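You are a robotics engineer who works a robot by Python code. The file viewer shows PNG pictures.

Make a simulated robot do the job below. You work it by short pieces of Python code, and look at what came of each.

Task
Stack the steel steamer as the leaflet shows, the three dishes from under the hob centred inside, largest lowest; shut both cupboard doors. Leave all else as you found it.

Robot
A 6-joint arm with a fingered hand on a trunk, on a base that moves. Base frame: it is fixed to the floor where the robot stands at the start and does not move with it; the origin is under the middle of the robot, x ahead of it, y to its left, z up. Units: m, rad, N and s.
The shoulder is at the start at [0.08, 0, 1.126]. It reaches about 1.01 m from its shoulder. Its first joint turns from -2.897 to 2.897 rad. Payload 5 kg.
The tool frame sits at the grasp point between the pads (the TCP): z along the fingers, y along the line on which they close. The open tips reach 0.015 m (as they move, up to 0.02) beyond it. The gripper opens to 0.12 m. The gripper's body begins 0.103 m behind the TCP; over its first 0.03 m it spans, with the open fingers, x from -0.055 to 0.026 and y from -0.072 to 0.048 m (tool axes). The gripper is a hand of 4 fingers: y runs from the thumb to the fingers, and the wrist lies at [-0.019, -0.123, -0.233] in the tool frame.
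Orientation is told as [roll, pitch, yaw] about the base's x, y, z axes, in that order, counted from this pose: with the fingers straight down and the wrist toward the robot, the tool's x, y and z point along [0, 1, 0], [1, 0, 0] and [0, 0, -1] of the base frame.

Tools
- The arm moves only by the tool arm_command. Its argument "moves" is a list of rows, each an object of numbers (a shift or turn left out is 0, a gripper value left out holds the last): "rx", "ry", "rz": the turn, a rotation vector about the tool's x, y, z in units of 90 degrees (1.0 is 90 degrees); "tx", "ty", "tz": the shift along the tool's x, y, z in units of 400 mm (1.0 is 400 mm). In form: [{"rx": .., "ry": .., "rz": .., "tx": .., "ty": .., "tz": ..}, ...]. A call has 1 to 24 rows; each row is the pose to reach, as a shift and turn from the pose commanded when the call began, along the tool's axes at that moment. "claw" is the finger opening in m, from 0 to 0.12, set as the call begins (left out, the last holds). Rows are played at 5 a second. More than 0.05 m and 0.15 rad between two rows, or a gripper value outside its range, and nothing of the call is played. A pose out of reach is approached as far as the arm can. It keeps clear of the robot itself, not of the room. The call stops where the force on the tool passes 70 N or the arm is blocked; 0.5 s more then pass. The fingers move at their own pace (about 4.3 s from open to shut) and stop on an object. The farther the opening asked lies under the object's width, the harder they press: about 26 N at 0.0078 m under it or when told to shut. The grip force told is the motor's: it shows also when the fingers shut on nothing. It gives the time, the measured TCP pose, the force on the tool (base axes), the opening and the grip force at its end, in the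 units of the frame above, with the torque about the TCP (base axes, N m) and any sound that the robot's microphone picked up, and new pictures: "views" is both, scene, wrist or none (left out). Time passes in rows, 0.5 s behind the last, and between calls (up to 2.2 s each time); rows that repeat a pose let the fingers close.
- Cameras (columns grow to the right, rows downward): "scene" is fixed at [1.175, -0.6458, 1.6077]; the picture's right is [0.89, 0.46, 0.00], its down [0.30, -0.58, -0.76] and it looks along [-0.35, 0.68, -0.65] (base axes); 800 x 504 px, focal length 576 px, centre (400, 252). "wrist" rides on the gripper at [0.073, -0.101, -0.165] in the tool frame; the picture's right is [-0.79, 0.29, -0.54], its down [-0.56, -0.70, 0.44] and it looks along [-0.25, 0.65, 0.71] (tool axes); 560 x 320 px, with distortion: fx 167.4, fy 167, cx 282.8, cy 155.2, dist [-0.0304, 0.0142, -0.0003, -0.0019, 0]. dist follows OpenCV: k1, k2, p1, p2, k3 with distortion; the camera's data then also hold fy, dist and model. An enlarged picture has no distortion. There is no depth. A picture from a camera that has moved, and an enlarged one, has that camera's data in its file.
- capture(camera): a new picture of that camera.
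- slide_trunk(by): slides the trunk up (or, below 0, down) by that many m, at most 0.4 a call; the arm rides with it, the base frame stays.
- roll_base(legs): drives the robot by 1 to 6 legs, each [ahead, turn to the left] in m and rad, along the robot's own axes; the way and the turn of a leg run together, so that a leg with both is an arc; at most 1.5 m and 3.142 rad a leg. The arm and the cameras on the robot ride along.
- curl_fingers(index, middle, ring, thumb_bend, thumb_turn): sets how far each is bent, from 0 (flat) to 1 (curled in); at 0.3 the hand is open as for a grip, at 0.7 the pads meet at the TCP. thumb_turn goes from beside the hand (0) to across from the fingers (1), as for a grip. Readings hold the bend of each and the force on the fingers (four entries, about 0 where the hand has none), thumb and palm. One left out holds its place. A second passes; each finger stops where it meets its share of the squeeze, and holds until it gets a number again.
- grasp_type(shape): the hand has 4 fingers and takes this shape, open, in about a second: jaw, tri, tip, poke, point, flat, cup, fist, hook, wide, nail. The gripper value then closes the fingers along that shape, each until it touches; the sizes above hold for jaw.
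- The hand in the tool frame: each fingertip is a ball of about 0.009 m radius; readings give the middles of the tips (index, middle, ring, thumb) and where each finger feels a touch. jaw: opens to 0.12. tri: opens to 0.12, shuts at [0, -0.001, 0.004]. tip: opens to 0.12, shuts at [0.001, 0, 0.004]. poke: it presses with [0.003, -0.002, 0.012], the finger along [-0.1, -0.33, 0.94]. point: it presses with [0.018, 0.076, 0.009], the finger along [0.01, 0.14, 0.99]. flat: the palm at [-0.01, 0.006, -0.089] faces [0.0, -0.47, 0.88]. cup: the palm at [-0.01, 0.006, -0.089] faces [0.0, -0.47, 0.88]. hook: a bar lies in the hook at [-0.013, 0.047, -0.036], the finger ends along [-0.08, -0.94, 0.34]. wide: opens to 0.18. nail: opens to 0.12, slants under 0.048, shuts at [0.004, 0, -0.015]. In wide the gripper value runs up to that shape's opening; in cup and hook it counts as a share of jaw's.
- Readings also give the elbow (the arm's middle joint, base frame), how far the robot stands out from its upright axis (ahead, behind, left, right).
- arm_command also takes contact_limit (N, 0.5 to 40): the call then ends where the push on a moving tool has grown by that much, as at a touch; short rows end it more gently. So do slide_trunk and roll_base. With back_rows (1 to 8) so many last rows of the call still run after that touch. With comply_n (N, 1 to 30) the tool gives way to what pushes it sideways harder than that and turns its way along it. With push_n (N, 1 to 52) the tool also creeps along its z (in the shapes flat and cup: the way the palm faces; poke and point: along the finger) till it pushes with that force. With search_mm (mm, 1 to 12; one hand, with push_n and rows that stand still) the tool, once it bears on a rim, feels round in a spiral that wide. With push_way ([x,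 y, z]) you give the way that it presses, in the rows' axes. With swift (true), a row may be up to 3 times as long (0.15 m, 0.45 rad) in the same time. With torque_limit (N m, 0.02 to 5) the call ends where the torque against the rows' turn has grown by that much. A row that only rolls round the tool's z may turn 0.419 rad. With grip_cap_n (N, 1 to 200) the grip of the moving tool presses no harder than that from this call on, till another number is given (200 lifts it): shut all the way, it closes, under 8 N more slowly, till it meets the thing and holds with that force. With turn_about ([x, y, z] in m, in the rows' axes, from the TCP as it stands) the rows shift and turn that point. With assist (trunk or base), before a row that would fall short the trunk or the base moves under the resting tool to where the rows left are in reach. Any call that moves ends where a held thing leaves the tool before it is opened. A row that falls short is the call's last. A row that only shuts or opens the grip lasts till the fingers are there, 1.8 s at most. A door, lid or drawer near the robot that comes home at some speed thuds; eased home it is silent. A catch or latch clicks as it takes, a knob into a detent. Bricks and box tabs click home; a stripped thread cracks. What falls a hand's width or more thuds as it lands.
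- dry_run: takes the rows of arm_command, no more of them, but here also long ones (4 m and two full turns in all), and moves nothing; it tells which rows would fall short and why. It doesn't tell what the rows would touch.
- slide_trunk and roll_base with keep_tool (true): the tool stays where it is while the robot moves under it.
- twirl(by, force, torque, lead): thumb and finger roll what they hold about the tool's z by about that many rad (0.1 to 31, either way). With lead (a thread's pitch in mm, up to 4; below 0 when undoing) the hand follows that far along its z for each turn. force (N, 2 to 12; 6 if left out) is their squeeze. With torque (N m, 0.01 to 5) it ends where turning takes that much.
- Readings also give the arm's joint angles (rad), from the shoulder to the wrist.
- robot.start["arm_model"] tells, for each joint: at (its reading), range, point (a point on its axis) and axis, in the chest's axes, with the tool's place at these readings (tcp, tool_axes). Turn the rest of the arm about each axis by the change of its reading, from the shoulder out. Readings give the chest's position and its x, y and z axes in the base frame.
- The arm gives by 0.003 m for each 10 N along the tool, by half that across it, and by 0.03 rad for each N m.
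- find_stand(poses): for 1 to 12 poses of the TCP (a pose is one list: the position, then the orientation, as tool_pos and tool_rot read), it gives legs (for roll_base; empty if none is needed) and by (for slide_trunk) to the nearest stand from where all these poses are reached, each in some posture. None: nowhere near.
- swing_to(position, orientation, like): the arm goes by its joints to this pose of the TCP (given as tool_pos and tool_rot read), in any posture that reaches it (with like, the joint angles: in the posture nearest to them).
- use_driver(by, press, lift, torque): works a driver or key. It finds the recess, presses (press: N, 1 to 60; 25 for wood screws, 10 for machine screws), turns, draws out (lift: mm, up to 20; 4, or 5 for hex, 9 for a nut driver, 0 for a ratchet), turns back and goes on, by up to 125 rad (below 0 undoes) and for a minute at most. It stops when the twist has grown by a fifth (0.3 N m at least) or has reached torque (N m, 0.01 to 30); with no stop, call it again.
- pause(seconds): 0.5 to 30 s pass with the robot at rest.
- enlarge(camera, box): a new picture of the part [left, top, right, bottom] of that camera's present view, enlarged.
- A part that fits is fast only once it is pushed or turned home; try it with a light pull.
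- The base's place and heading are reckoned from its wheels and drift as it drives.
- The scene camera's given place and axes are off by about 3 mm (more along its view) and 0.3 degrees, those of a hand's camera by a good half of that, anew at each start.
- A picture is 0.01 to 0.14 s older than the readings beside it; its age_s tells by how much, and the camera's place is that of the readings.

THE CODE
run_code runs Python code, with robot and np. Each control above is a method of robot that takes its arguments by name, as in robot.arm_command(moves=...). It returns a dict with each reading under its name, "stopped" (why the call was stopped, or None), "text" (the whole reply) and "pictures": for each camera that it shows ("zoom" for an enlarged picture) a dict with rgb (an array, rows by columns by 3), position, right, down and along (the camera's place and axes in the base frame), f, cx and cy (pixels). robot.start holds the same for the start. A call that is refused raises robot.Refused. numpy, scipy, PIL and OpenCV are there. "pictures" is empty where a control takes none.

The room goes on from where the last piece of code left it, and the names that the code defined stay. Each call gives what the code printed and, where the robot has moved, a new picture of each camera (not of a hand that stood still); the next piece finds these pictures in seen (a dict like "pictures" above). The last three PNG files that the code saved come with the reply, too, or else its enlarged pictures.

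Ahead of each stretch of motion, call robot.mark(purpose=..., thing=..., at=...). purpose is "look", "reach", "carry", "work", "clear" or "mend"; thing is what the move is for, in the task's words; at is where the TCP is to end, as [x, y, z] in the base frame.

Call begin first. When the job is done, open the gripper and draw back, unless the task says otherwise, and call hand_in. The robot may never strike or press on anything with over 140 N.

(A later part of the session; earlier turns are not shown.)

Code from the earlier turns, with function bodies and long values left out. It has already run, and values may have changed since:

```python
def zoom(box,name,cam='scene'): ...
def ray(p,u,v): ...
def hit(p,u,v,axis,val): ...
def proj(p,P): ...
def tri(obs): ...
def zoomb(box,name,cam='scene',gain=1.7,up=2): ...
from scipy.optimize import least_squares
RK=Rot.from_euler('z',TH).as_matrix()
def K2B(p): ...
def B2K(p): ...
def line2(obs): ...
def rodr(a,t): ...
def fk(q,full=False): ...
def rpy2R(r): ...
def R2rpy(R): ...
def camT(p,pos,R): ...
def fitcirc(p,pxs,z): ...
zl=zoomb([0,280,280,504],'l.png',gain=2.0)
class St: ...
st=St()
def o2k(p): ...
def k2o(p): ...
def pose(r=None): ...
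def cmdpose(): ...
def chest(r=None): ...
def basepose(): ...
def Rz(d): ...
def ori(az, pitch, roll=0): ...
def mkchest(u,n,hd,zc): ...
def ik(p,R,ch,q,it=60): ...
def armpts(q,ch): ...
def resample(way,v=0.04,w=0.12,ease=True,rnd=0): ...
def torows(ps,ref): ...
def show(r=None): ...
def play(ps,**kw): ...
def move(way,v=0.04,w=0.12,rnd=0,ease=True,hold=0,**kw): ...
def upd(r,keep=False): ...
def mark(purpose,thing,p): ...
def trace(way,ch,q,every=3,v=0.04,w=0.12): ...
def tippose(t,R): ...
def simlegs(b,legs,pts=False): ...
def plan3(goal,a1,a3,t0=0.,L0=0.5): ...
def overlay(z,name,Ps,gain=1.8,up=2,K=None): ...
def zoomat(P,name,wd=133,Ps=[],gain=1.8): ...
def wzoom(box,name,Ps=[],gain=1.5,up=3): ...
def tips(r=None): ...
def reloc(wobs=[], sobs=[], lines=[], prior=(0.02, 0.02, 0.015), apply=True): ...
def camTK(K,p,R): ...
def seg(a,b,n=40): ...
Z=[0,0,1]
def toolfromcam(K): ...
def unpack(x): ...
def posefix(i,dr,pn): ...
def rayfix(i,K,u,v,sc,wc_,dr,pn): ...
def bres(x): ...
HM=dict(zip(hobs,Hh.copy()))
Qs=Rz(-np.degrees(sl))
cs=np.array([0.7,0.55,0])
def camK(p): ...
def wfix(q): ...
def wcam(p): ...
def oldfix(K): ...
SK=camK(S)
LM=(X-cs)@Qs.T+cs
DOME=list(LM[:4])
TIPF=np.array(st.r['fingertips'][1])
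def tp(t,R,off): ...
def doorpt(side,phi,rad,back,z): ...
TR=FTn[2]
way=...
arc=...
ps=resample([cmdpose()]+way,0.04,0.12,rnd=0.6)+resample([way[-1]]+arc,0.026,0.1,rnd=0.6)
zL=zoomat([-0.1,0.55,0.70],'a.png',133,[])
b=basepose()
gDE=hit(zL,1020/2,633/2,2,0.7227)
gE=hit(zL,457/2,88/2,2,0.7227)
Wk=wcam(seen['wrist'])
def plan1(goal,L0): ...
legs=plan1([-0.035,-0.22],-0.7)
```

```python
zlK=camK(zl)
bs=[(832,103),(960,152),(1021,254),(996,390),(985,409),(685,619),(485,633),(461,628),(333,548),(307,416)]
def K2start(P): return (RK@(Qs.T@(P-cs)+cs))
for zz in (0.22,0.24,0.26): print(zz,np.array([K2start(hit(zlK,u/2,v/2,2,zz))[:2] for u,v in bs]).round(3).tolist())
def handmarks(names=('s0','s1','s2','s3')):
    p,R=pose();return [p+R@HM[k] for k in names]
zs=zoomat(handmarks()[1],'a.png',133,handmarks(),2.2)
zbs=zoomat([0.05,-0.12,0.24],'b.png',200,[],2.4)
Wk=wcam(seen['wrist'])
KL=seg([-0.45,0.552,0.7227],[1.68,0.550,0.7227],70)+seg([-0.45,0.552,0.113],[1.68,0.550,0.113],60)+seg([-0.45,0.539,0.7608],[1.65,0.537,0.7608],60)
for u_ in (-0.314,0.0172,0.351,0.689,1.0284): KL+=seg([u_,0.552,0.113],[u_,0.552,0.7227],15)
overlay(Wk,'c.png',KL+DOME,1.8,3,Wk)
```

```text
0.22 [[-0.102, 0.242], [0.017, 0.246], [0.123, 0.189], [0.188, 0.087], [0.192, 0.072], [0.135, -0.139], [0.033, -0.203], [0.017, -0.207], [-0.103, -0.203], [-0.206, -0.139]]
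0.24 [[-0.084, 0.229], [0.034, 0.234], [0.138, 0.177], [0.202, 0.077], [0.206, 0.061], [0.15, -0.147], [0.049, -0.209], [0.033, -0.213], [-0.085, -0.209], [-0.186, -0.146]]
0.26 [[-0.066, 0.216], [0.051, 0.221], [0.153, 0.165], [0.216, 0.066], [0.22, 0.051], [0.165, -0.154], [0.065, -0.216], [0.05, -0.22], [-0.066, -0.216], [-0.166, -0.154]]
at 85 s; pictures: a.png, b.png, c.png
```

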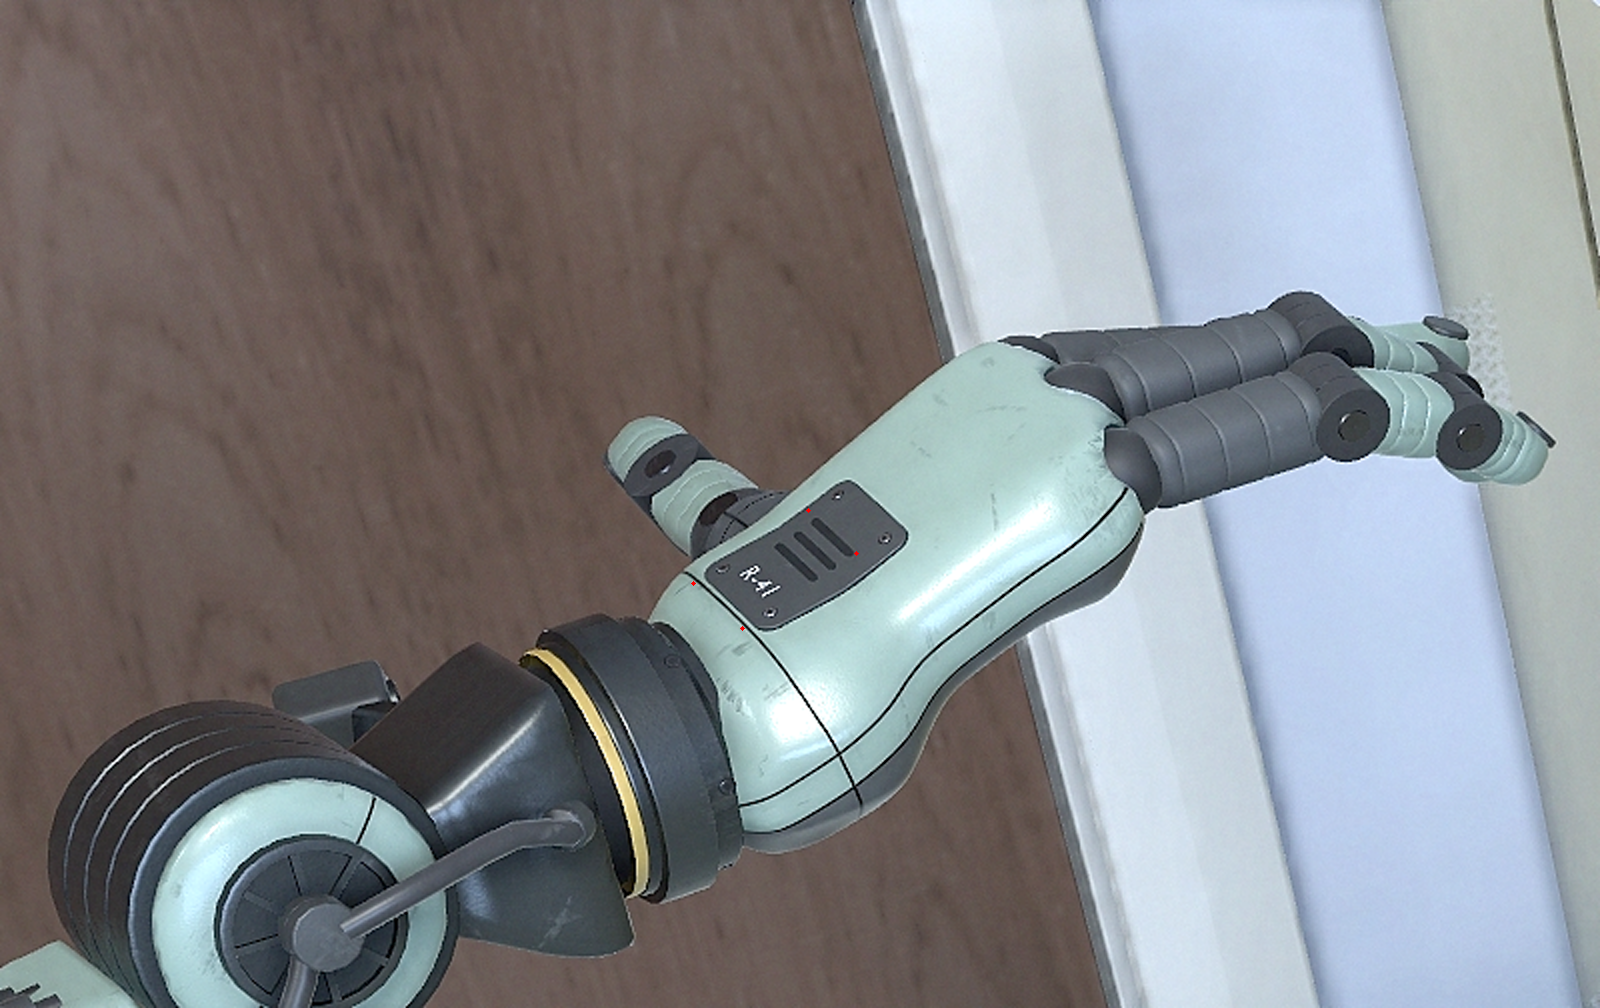

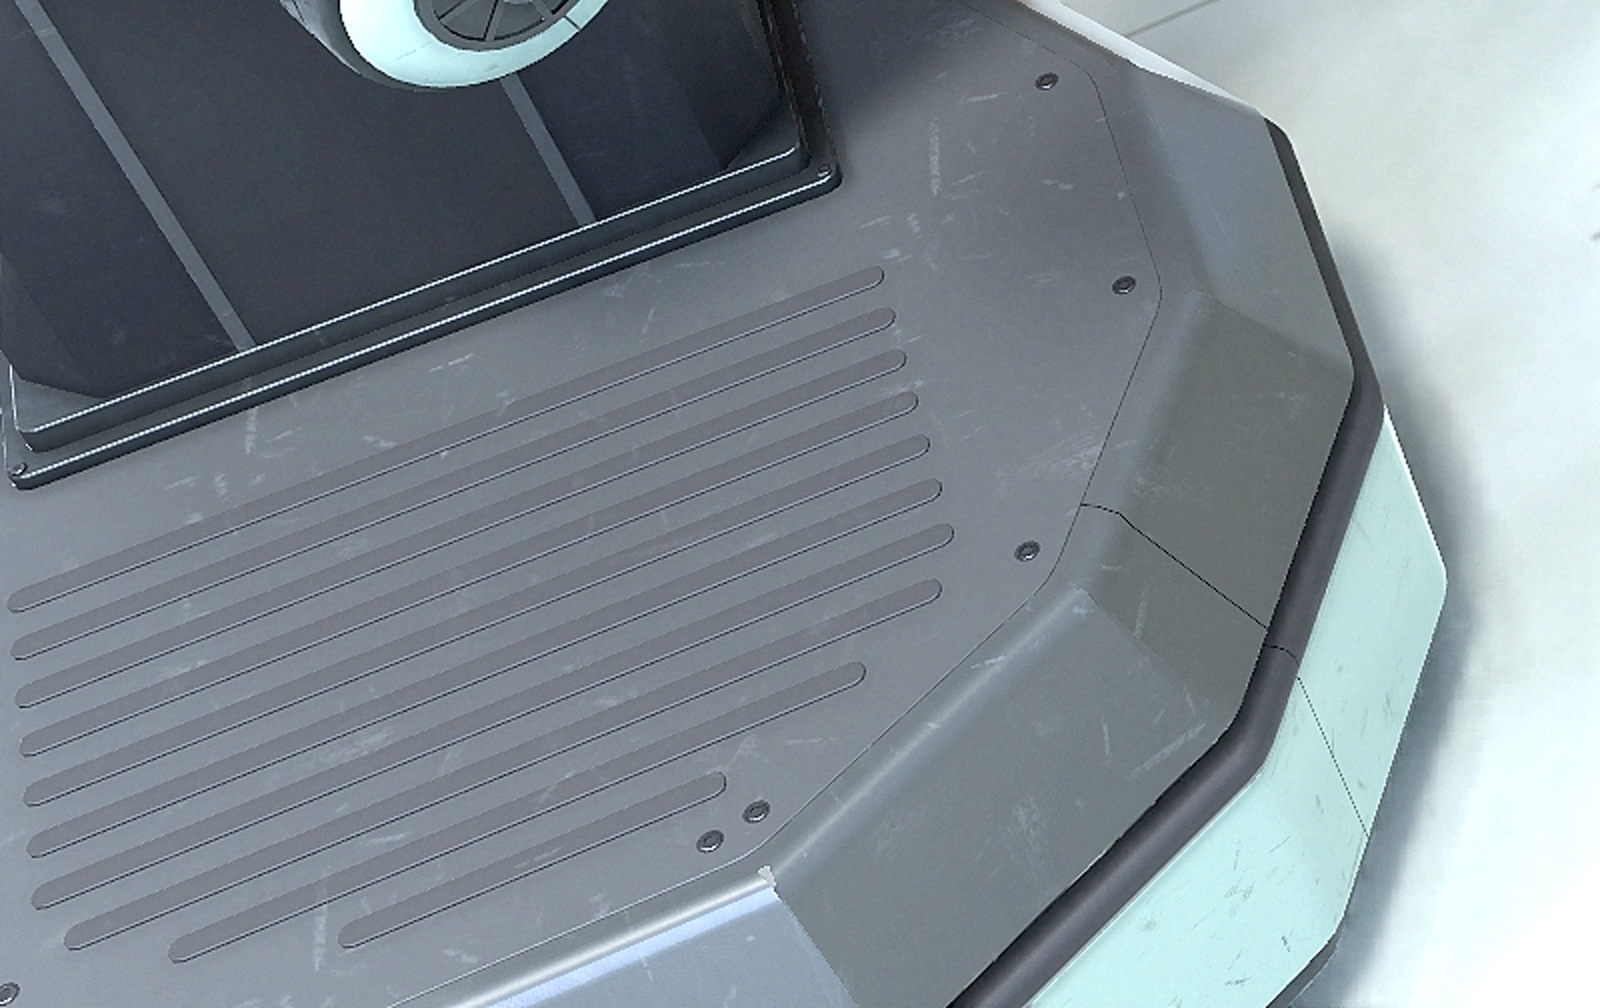

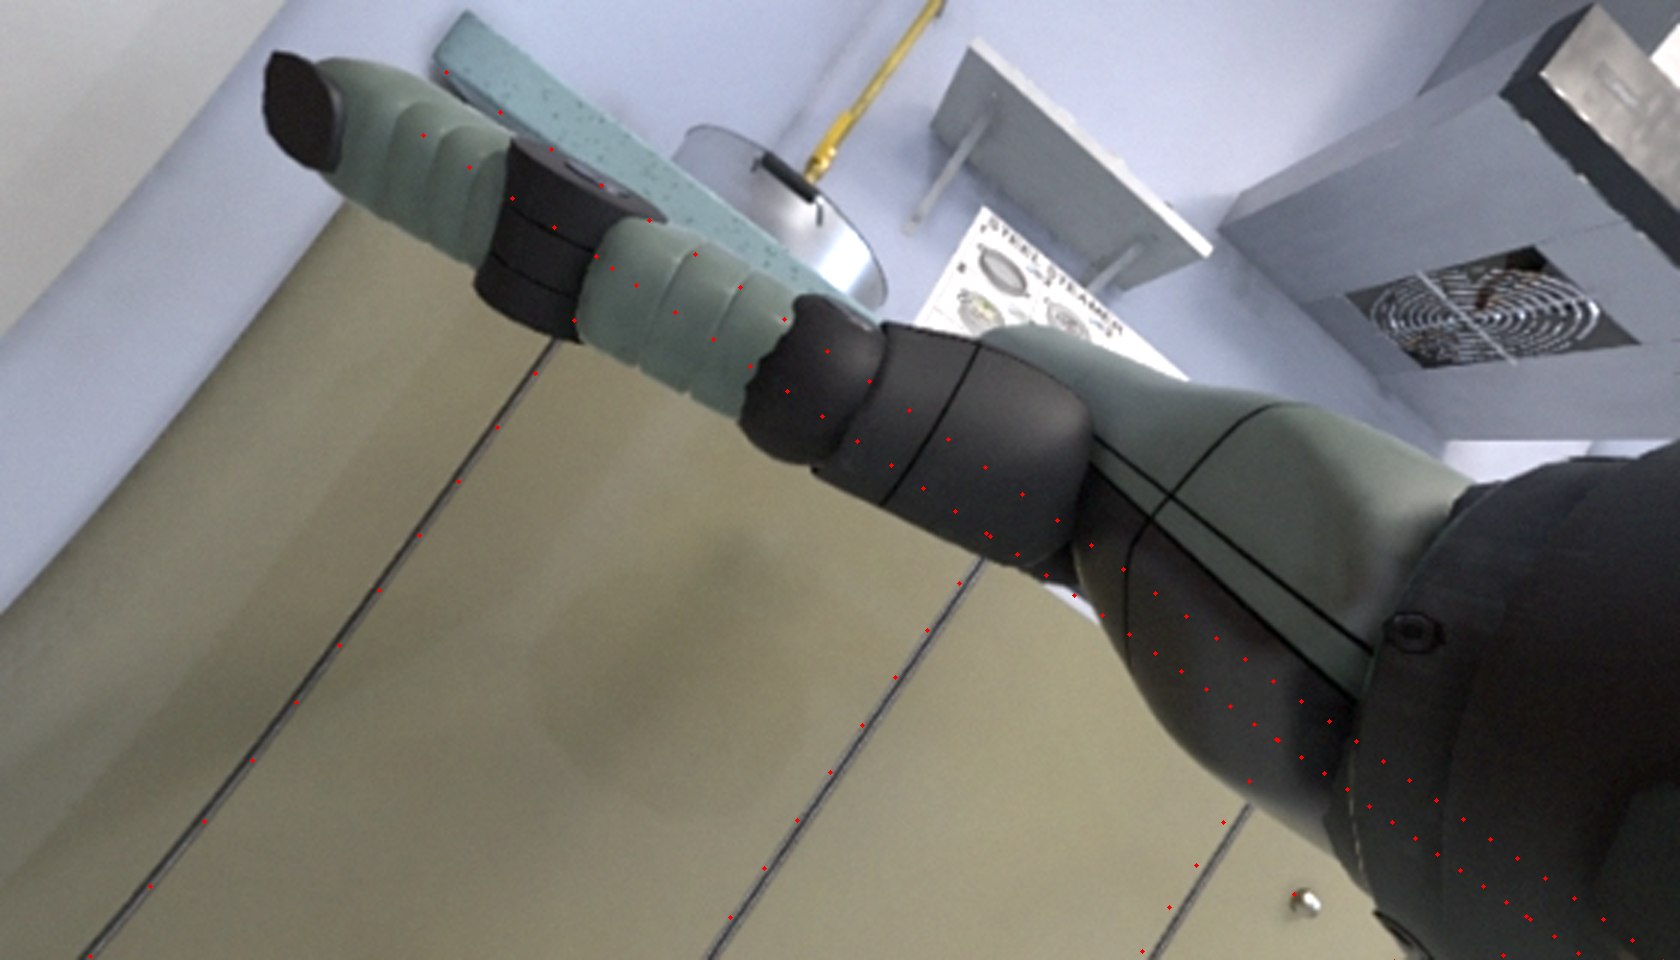

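```python
BS=np.array([K2start(hit(zlK,u/2,v/2,2,0.26)) for u,v in bs])
def basemarks():
    c,R=chest();return BS@R.T+c*[1,1,0]
hm=handmarks();bm=basemarks()
so=[(zs,u/2,v/2,P) for (u,v),P in zip([(722,569),(838,496),(885,539),(770,613)],hm)]+[(zbs,u/2,v/2,P) for (u,v),P in zip([(1046,81),(1123,285),(1027,551),(757,811),(709,841),(6,993)],bm)]
fx=reloc([(Wk,1305/3,903/3,DOME[0])],so,[(Wk,555/3,345/3,[-0.3145,0.553,0],Z),(Wk,980/3,560/3,[0.0172,0.5525,0],Z),(Wk,1247/3,808/3,[0.351,0.552,0],Z)],prior=(0.03,0.03,0.05))
W7K=fx(Wk);print(basepose(),'top edge',hit(W7K,1085/3,600/3,1,0.5525),'counter low',hit(W7K,480/3,95/3,1,0.540))
w7t=wzoom([205,25,325,115],'b.png')
print('shelf',hit(W7K,930/3,125/3,1,1.135));a=hit(W7K,930/3,125/3,1,1.135);print(hit(W7K,970/3,46/3,2,a[2]),hit(W7K,1205/3,255/3,2,a[2]))
HING={-1:np.array([-0.312,0.555]),1:np.array([0.346,0.554])}
def shoulder():
    c,R=chest();return c+R@[0.08,0,0]
def azto(u,n):
    s=shoulder();return np.degrees(np.arctan2(n-s[1],u-s[0]))
azE=azto(-0.033,0.585);print(azE,azto(0.08,0.585))
Re=ori(azE,22.0)
e1=tp([-0.031,0.52,0.7342],Re,TIPF);e2=tp([-0.038,0.589,0.7342],Re,TIPF)
wayE=[tp(doorpt(-1,phi,0.251,0.029,zt),ori(az+azE-93,pit),np.array([0.008,0.066,0.005])) for phi,pit,az,zt in [(4,23,93,0.7165),(9,30,92.5,0.716),(16,42,91,0.713),(25,54,89,0.708),(35,62,88,0.705),(45,66,89,0.704),(55,68,91,0.704),(65,68,94,0.704),(75,68,97,0.704),(82,68,99,0.704),(88,68,101,0.704)]]
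trace([cmdpose(),e1,e2]+wayE,chest(),st.r['joint angles'],2)
```

```text
reloc [-0.002   0.0073  0.0003] sd [0.0007 0.0005 0.0015] res [-0.   0.1  0.1 -0.  -0.   0.  -0.1  0.   0.2 -0.1  0.1  0.1 -0.  -0.1
 -0.   0.1 -0.2 -0.1  0.4 -0.1 -0.4  0.   0.4 -0.1 -0.1 -0.1  0.1  0.
 -0.1 -0.  -0.2 -0.   0.2 -0.3  0.6 -0.2 -0.1  0.2  0. ]
[-0.0332 -0.2131 -0.0794] top edge [0.109  0.5525 0.7242] counter low [-0.4256  0.54    0.7609]
shelf [-0.2597  1.135   1.3444]
[-0.2589  0.9403  1.3444] [0.2425 0.9364 1.3444]
95.6203411418718 87.5695630327919
0 [-0.113  0.395  0.661] q [-1.95  0.12  2.12 -0.29 -0.75  0.23] e 0.0 elb [ 0.02 -0.14  0.54] wr [-0.07  0.14  0.72]
2 [-0.074  0.445  0.658] q [-1.83  0.13  1.94 -0.21 -0.39  0.19] e 0.0 elb [ 0.03 -0.13  0.54] wr [-0.03  0.18  0.67]
4 [-0.046  0.512  0.656] q [-1.75  0.25  1.66 -0.02 -0.08  0.02] e 0.0001 elb [ 0.03 -0.08  0.55] wr [-0.    0.25  0.63]
6 [-0.049  0.523  0.659] q [-1.76  0.29  1.67 -0.05 -0.2   0.05] e 0.0 elb [ 0.03 -0.07  0.56] wr [-0.    0.26  0.65]
8 [-0.051  0.474  0.666] q [-1.79  0.25  1.94 -0.11 -0.66  0.09] e 0.0 elb [ 0.03 -0.08  0.55] wr [-0.01  0.22  0.72]
10 [-0.062  0.422  0.673] q [-1.85  0.29  2.12 -0.18 -1.12  0.13] e 0.0 elb [ 0.02 -0.07  0.56] wr [-0.04  0.18  0.78]
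12 [-0.094  0.354  0.68 ] q [-1.96  0.33  2.27 -0.26 -1.52  0.15] e 0.0 elb [-0.01 -0.06  0.56] wr [-0.07  0.14  0.84]
14 [-0.144  0.294  0.684] q [-2.11  0.33  2.37 -0.33 -1.69  0.16] e 0.0 elb [-0.03 -0.07  0.56] wr [-0.11  0.1   0.85]
16 [-0.212  0.256  0.684] q [-2.28  0.32  2.38 -0.39 -1.71  0.19] e 0.0 elb [-0.05 -0.08  0.56] wr [-0.16  0.06  0.85]
18 [-0.254  0.246  0.684] q [-2.36  0.34  2.34 -0.4  -1.69  0.2 ] e 0.0 elb [-0.07 -0.09  0.57] wr [-0.19  0.05  0.85]
at 85 s; pictures: b.png
```

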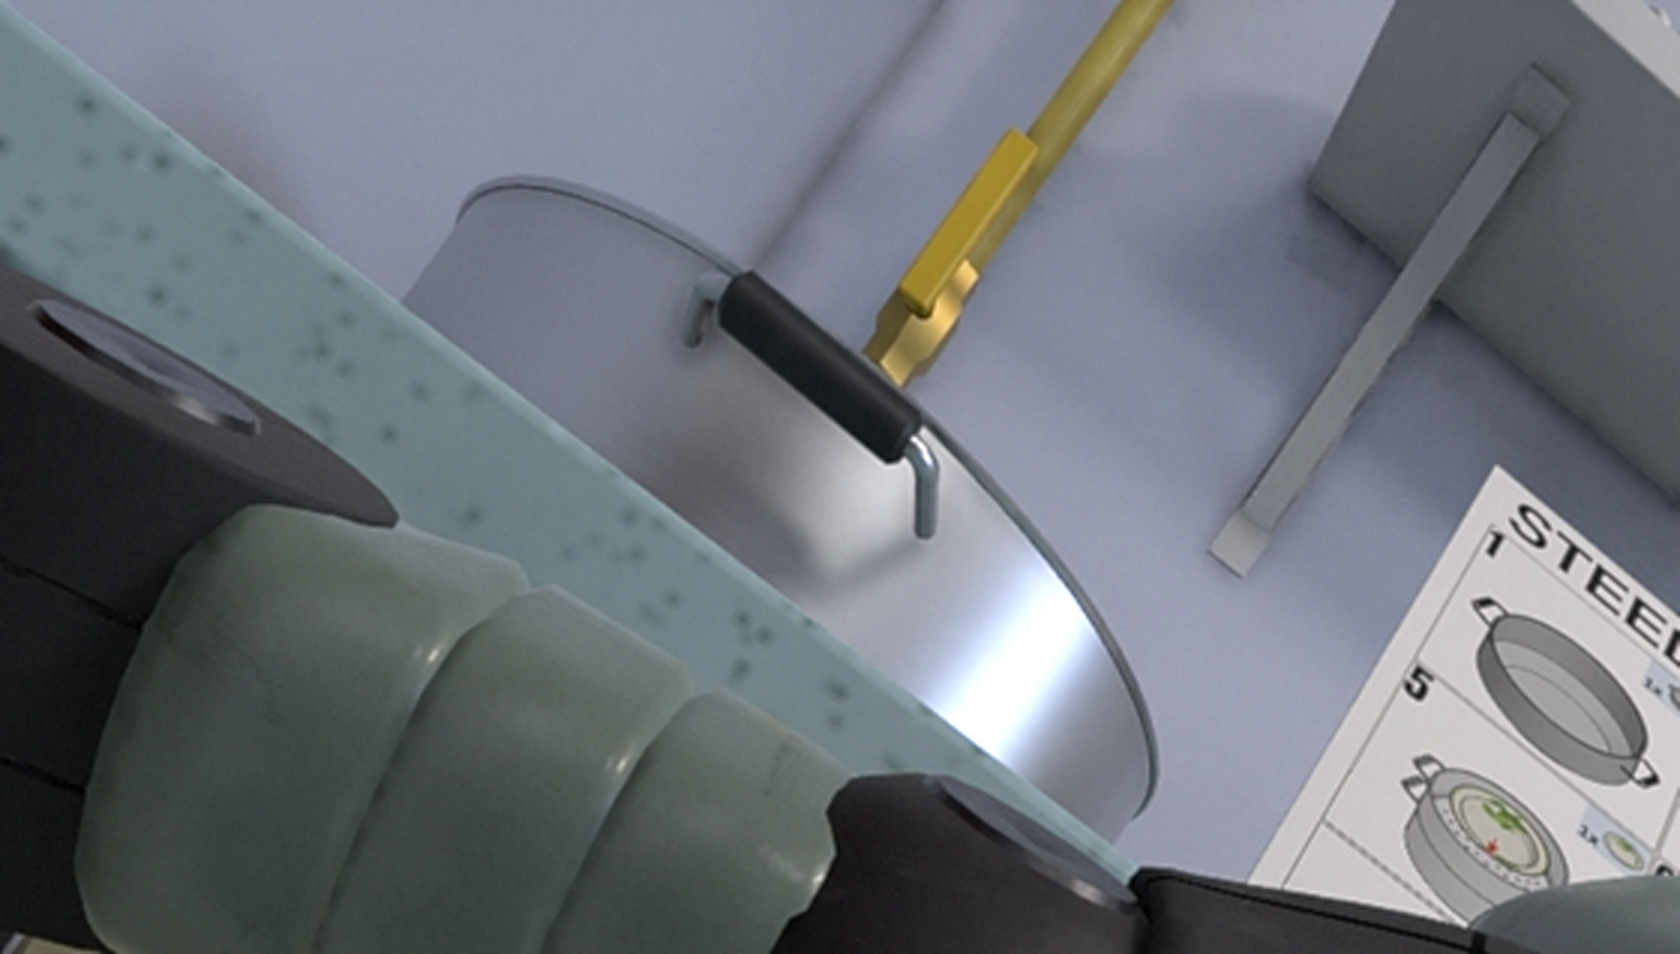

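```python
mark('reach','left door of the dish cupboard',e2[0])
upd(robot.curl_fingers(index=0.2,middle=0.22,ring=0.22))
move([e1],v=0.035);print(tips()[:3])
r=move([e2],v=0.02,contact_limit=5);print(tips()[:3])
assert tips()[1][1]>0.584
mark('work','left door of the dish cupboard',wayE[-1][0])
upd(robot.curl_fingers(index=0.26,middle=0.32,ring=0.31));st.cmd=(k2o(e2[0]),st.Rc.T@e2[1]);print(tips()[:3])
move(wayE[:4],v=0.015,w=0.08);print(tips()[:3])
```

```text
t 86.4 stop None TCP [-0.1119  0.3956  0.6615] z [-0.0812  0.7581 -0.6471] y [-0.0664  0.6437  0.7624]
 F [-0.7 -0.3 -0.6] T [ 0.02  0.03 -0.04] gap 0.184 grip 0.1 ff [0.0, 0.1, 0.1, 0.0, 0.1, 0.0] bend [0.21, 0.22, 0.22, 0.29, 0.02]
 q [-1.951, 0.119, 0.0, 2.126, -0.29, -0.752, 0.227] chest z 0.9372 base [-0.0329 -0.2131 -0.0814]
  | mean force: [0.12, -0.12, 0.06]
t 87.9 stop None TCP [-0.0426  0.4848  0.6561] z [-0.0943  0.9213 -0.3772] y [-0.0376  0.3753  0.9261]
 F [-0.4 -0.1 -0.1] T [-0.05  0.02 -0.01] gap 0.1851 grip 0.0 ff [0.0, 0.1, 0.0, 0.1, 0.0, 0.1] bend [0.19, 0.22, 0.22, 0.29, 0.02]
 q [-1.749, 0.19, 0.0, 1.751, 0.033, -0.11, -0.031] chest z 0.9372 base [-0.0329 -0.2131 -0.0814]
  | joints allow a turn about the tool's z of: [0.0, 0.0]
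[[-0.0554  0.513   0.7367]
 [-0.0322  0.5207  0.7351]
 [-0.0082  0.516   0.7346]]
t 91.1 stop None TCP [-0.0487  0.5543  0.6535] z [-0.0942  0.9206 -0.3791] y [-0.0378  0.3772  0.9254]
 F [-0.7  0.9 -0.8] T [ 0.02 -0.02  0.01] gap 0.1851 grip 0.0 ff [0.0, 0.1, 0.1, 0.1, 0.0, 0.1] bend [0.19, 0.22, 0.22, 0.29, 0.02]
 q [-1.749, 0.358, 0.0, 1.504, 0.065, -0.035, -0.065] chest z 0.9372 base [-0.0329 -0.2131 -0.0814]
  | joints allow a turn about the tool's z of: [0.0, 0.0]
[[-0.0615  0.5826  0.734 ]
 [-0.0382  0.5903  0.7325]
 [-0.0142  0.5856  0.7319]]
t 92.3 stop None TCP [-0.0511  0.553   0.662 ] z [-0.0992  0.9257 -0.3651] y [-0.0338  0.3636  0.9309]
 F [-0.6  1.7  8.1] T [0.04 0.01 0.06] gap 0.1818 grip 7.8 ff [8.9, 4.3, 1.6, 0.0, 0.0, 0.0] bend [0.26, 0.33, 0.32, 0.29, 0.02]
 q [-1.751, 0.36, 0.0, 1.51, 0.07, -0.026, -0.065] chest z 0.937 base [-0.0329 -0.2131 -0.0814]
  | mean force: [-0.51, 0.77, 5.42]
  | touch: [[0.0095, 0.0563, -0.0191], [-0.0135, 0.0851, -0.0499], [-0.0351, 0.0602, -0.0098], -]
[[-0.0618  0.5804  0.7322]
 [-0.0397  0.5829  0.7195]
 [-0.0187  0.5825  0.7227]]
t 95.0 stop None TCP [-0.0629  0.4157  0.678 ] z [-0.0183  0.5993 -0.8003] y [-0.019   0.8001  0.5996]
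 F [0.8 0.8 8.9] T [ 0.37  0.08 -0.03] gap 0.1803 grip 4.3 ff [8.3, 0.0, 0.0, 0.1, 0.0, 0.0] bend [0.26, 0.32, 0.31, 0.29, 0.02]
 q [-1.861, 0.291, 0.0, 2.136, -0.192, -1.15, 0.133] chest z 0.9371 base [-0.0329 -0.2131 -0.0814]
  | touch: [[0.0122, 0.0618, -0.0071], -, -, -]
  | joints allow a turn about the tool's z of: [1.745, -1.92]
[[-0.0741  0.4765  0.7208]
 [-0.0498  0.4721  0.7151]
 [-0.0296  0.4707  0.7186]]
at 95 s; pictures: scene, wrist
```

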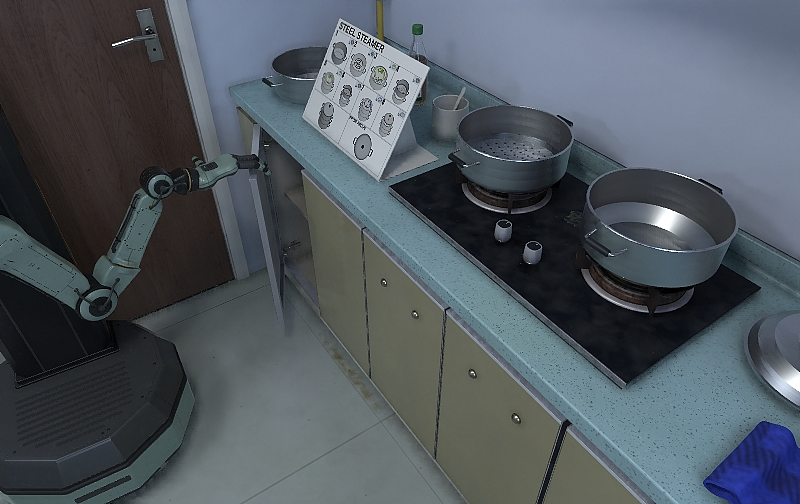

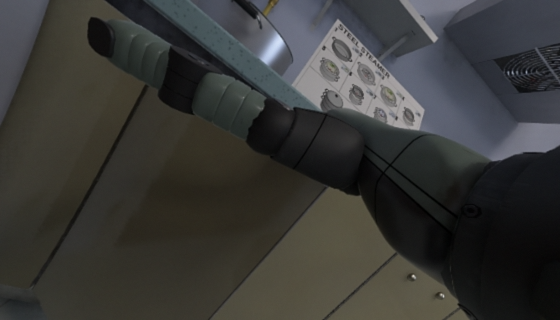

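```python
move(wayE[4:],v=0.022,w=0.08);print(tips())
W8K=wcam(seen['wrist']);w8=wzoom([200,130,400,290],'a.png',gain=2.2)
zin=zoomat([-0.15,0.65,0.45],'b.png',150,[],2.6)
```

```text
t 97.0 stop None TCP [-0.1465  0.2916  0.6841] z [-0.0272  0.3783 -0.9253] y [-0.0738  0.9223  0.3793]
 F [-0.4  0.7  0. ] T [0.04 0.03 0.02] gap 0.1819 grip 0.1 ff [0.0, 0.0, 0.0, 0.0, 0.0, 0.1] bend [0.27, 0.32, 0.31, 0.29, 0.02]
 q [-2.126, 0.323, 0.0, 2.372, -0.34, -1.689, 0.166] chest z 0.9375 base [-0.0329 -0.2131 -0.0814]
  | out of reach, approached as far as the arm can: row 8 (row 8: the arm would meet the robot's body; short by 0.008 m and 0.017 rad)
  | joints allow a turn about the tool's z of: [0.0, -1.222]
[[-0.1605  0.3604  0.7118]
 [-0.1371  0.3561  0.706 ]
 [-0.117   0.3567  0.71  ]
 [-0.2707  0.2057  0.7589]]
at 97 s; pictures: scene, wrist, a.png, b.png
```

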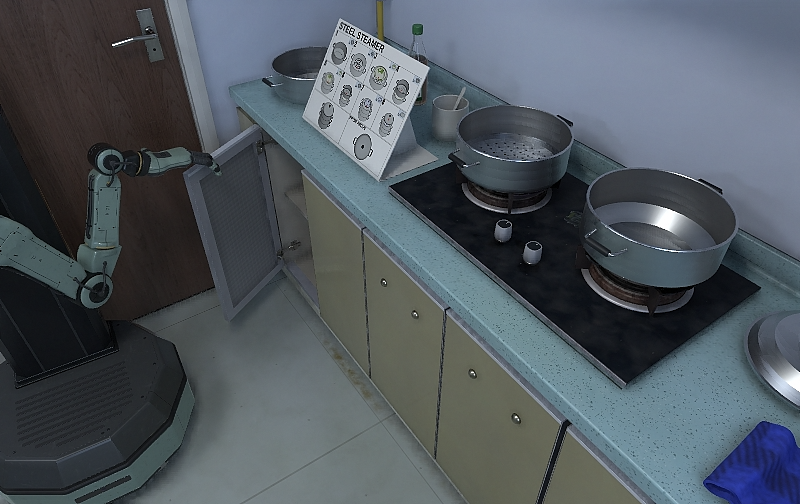

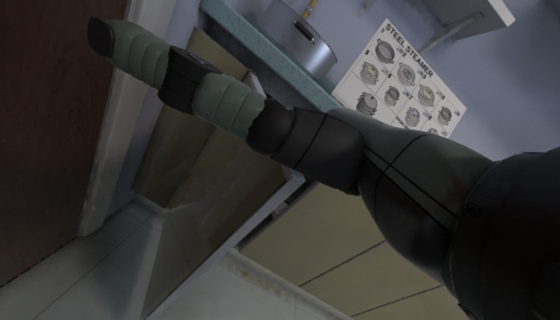

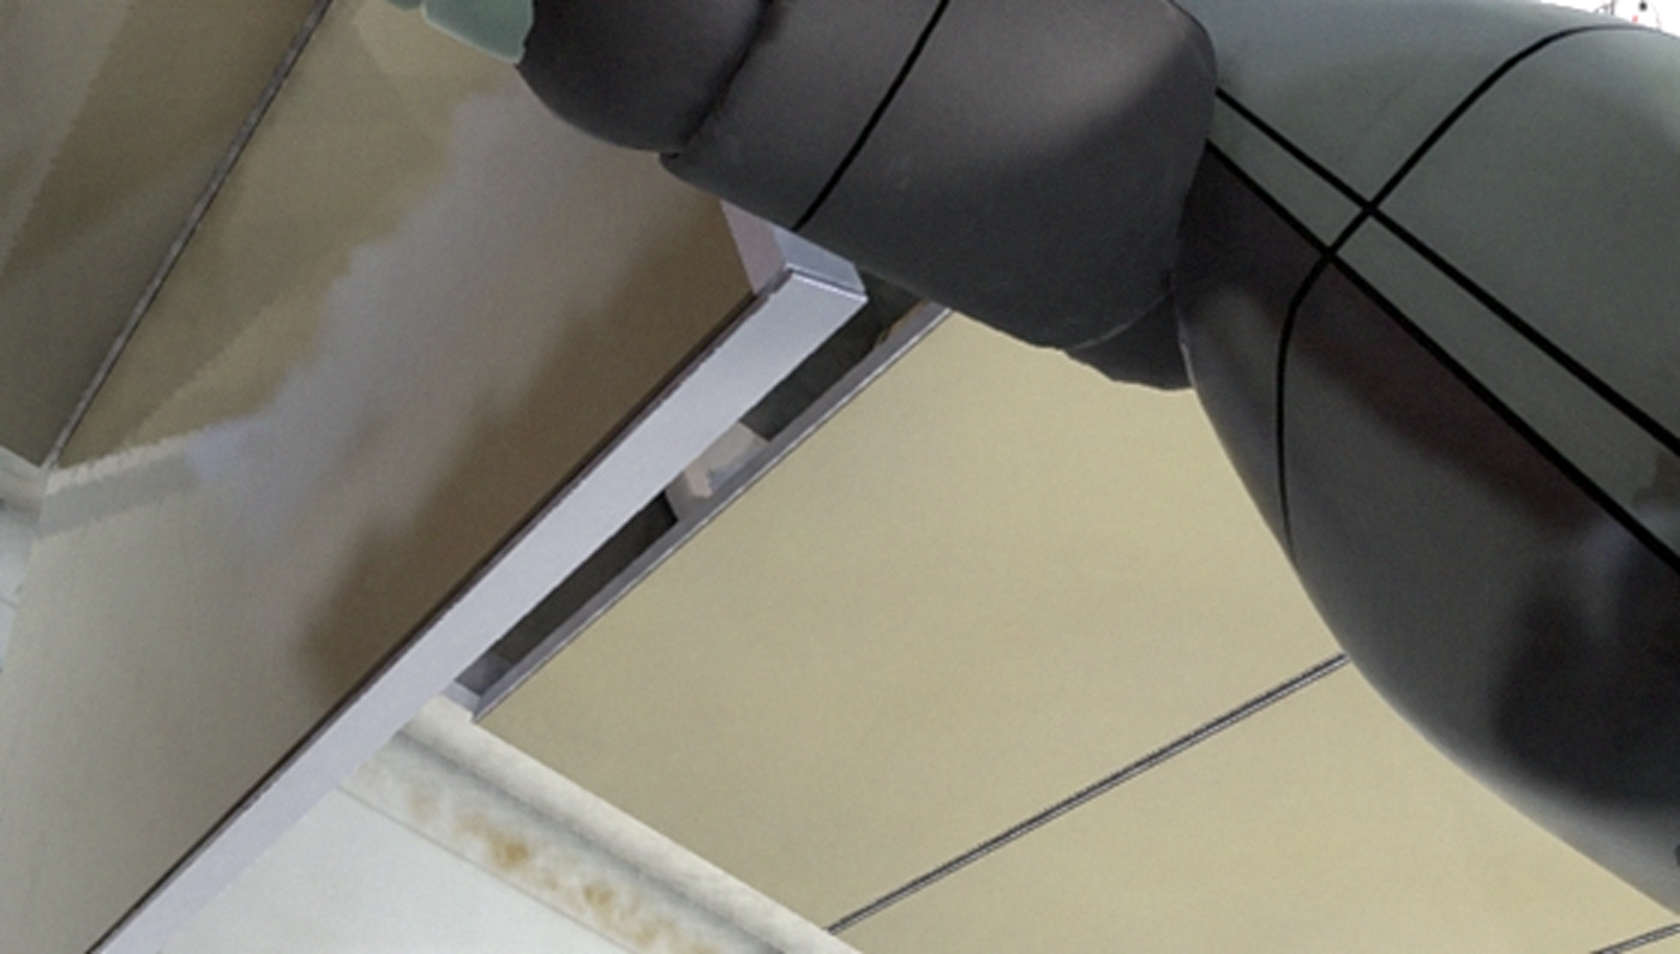

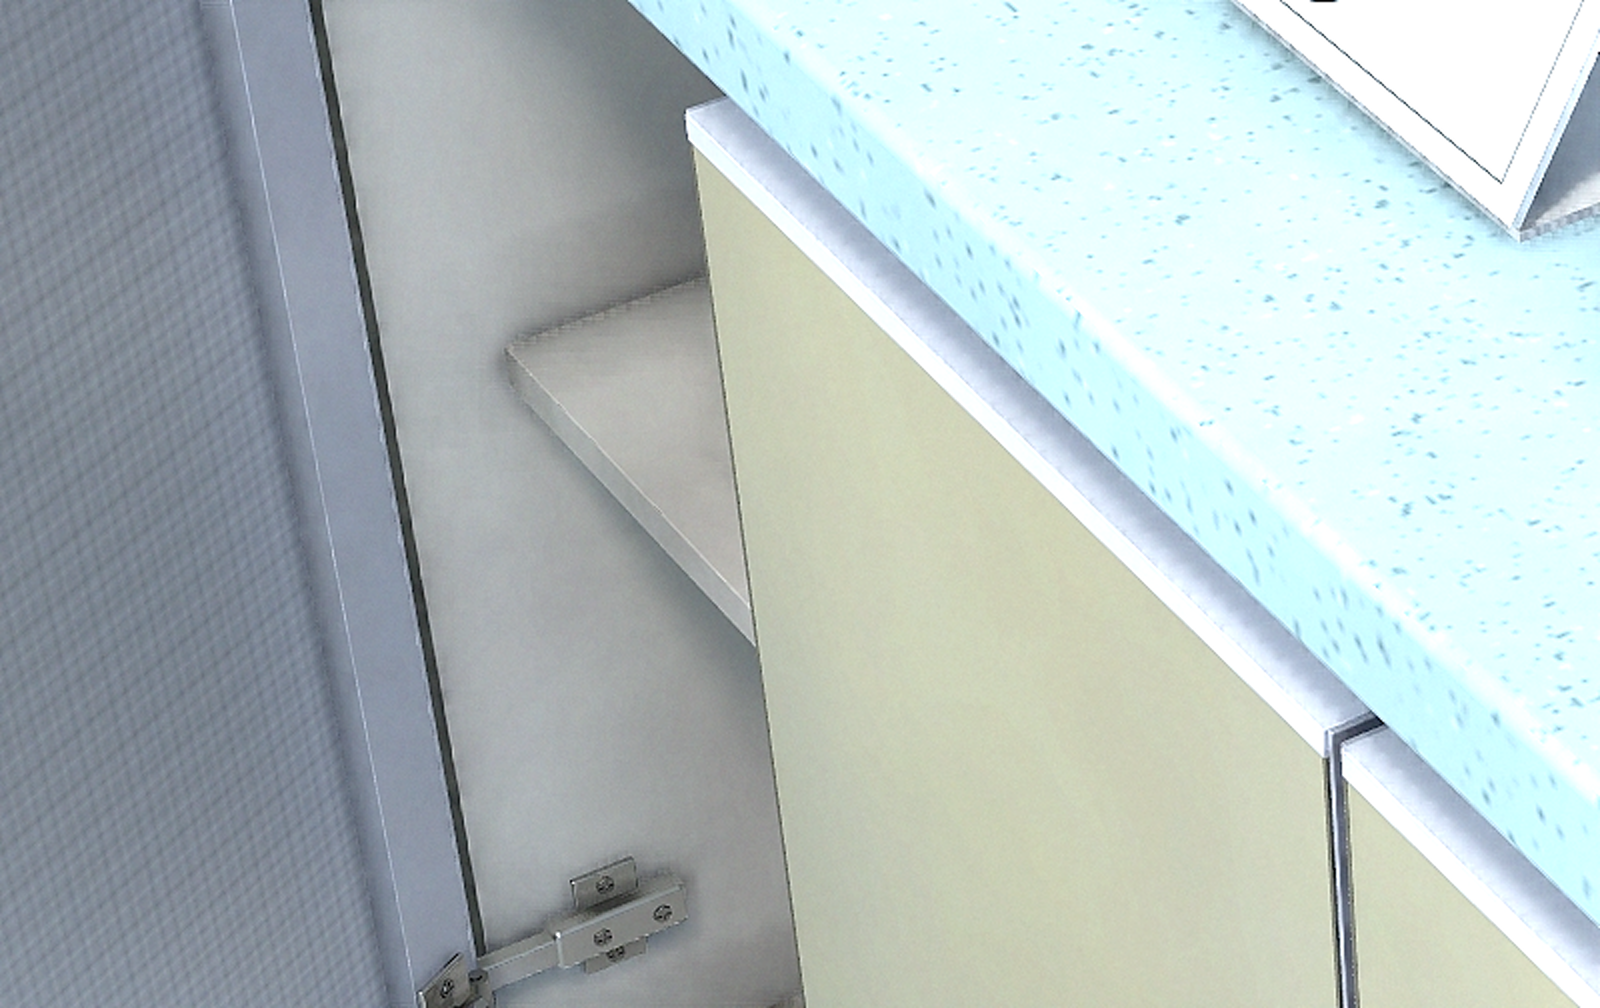

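```python
st.cmd=None
print('shelf corner',hit(zin,508/2,347/2,0,-0.303))
mark('work','left door of the dish cupboard',[-0.25,0.26,0.684])
r=upd(robot.roll_base(legs=[[0,0.2]]));print(tips())
```

```text
shelf corner [-0.303   0.6169  0.4403]
t 99.9 stop None TCP [-0.2473  0.2576  0.6849] z [-0.1043  0.3647 -0.9253] y [-0.2591  0.8883  0.3793]
 F [ 0.2  0.5 -0.3] T [-0.01  0.   -0.03] gap 0.1807 grip 0.1 ff [0.1, 0.1, 0.1, 0.0, 0.1, 0.1] bend [0.27, 0.32, 0.31, 0.29, 0.02]
 q [-2.124, 0.326, 0.0, 2.372, -0.339, -1.691, 0.164] chest z 0.9375 base [-0.0361 -0.2116  0.1266]
[[-0.2742  0.322   0.711 ]
 [-0.2512  0.3227  0.7068]
 [-0.2316  0.3274  0.7107]
 [-0.3514  0.1483  0.7598]]
at 100 s; pictures: scene, wrist
```

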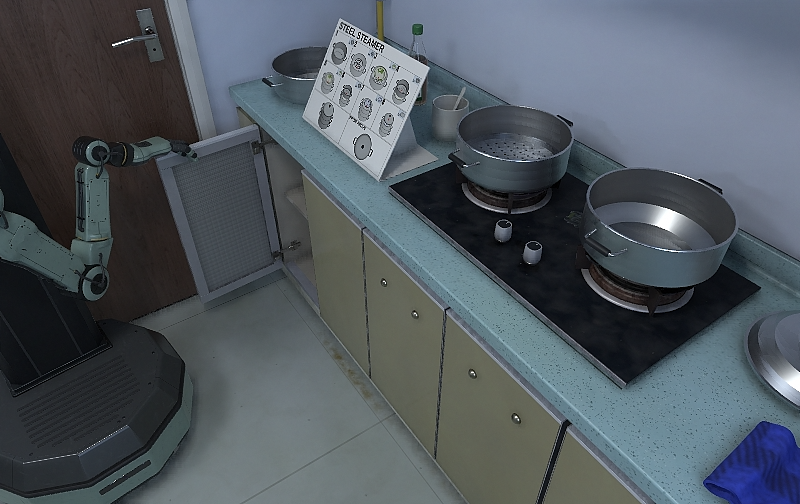

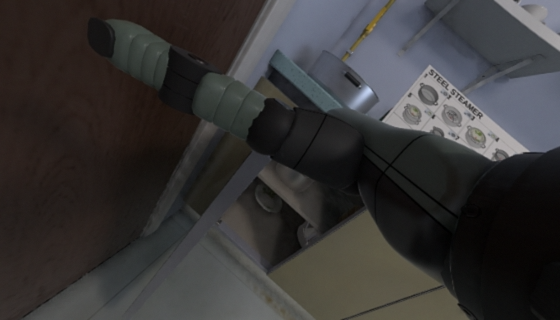

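```python
W9K=wcam(seen['wrist']);w9=wzoom([215,150,375,270],'a.png',gain=2.8)
w9t=wzoom([290,35,410,125],'x.png')
azD=azto(0.078,0.585);print(azD)
Rd=ori(azD,22.0)
d1=tp([0.075,0.52,0.7342],Rd,TIPF);d2=tp([0.078,0.589,0.7345],Rd,TIPF)
mark('reach','right door of the dish cupboard',d2[0])
way=[(np.array([-0.15,0.265,0.70]),ori(100,66)),(np.array([-0.02,0.37,0.675]),ori(92,52))]
move(way,rnd=1.5)
upd(robot.curl_fingers(index=0.2,middle=0.22,ring=0.22),keep=True)
W10K=wcam(seen['wrist']);overlay(W10K,'b.png',[],2.6,3,W10K)
zs=zoomat(handmarks()[1],'c.png',133,handmarks(),2.2)
```

```text
87.61892505607302
t 102.6 stop None TCP [-0.0202  0.3723  0.6752] z [-0.0225  0.6111 -0.7912] y [-0.0291  0.7907  0.6115]
 F [-0.5  0.1 -0.1] T [0.02 0.01 0.02] gap 0.1818 grip 0.0 ff [0.0, 0.0, 0.0, 0.0, 0.0, 0.0] bend [0.26, 0.32, 0.31, 0.29, 0.02]
 q [-1.562, 0.143, 0.0, 2.337, -0.08, -1.18, 0.051] chest z 0.9375 base [-0.0361 -0.2116  0.1266]
  | joints allow a turn about the tool's z of: [1.571, -1.745]
t 103.8 stop None TCP [-0.0202  0.3724  0.6752] z [-0.0235  0.6103 -0.7918] y [-0.0291  0.7913  0.6107]
 F [-0.3 -0.4 -0.1] T [-0.   -0.01  0.  ] gap 0.1845 grip 0.1 ff [0.0, 0.0, 0.1, 0.0, 0.0, 0.1] bend [0.21, 0.22, 0.22, 0.29, 0.02]
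 q [-1.562, 0.143, 0.0, 2.337, -0.08, -1.18, 0.051] chest z 0.9375 base [-0.0361 -0.2116  0.1266]
  | mean force: [0.06, 0.27, 0.22]
at 104 s; pictures: scene, wrist, x.png, b.png, c.png
```

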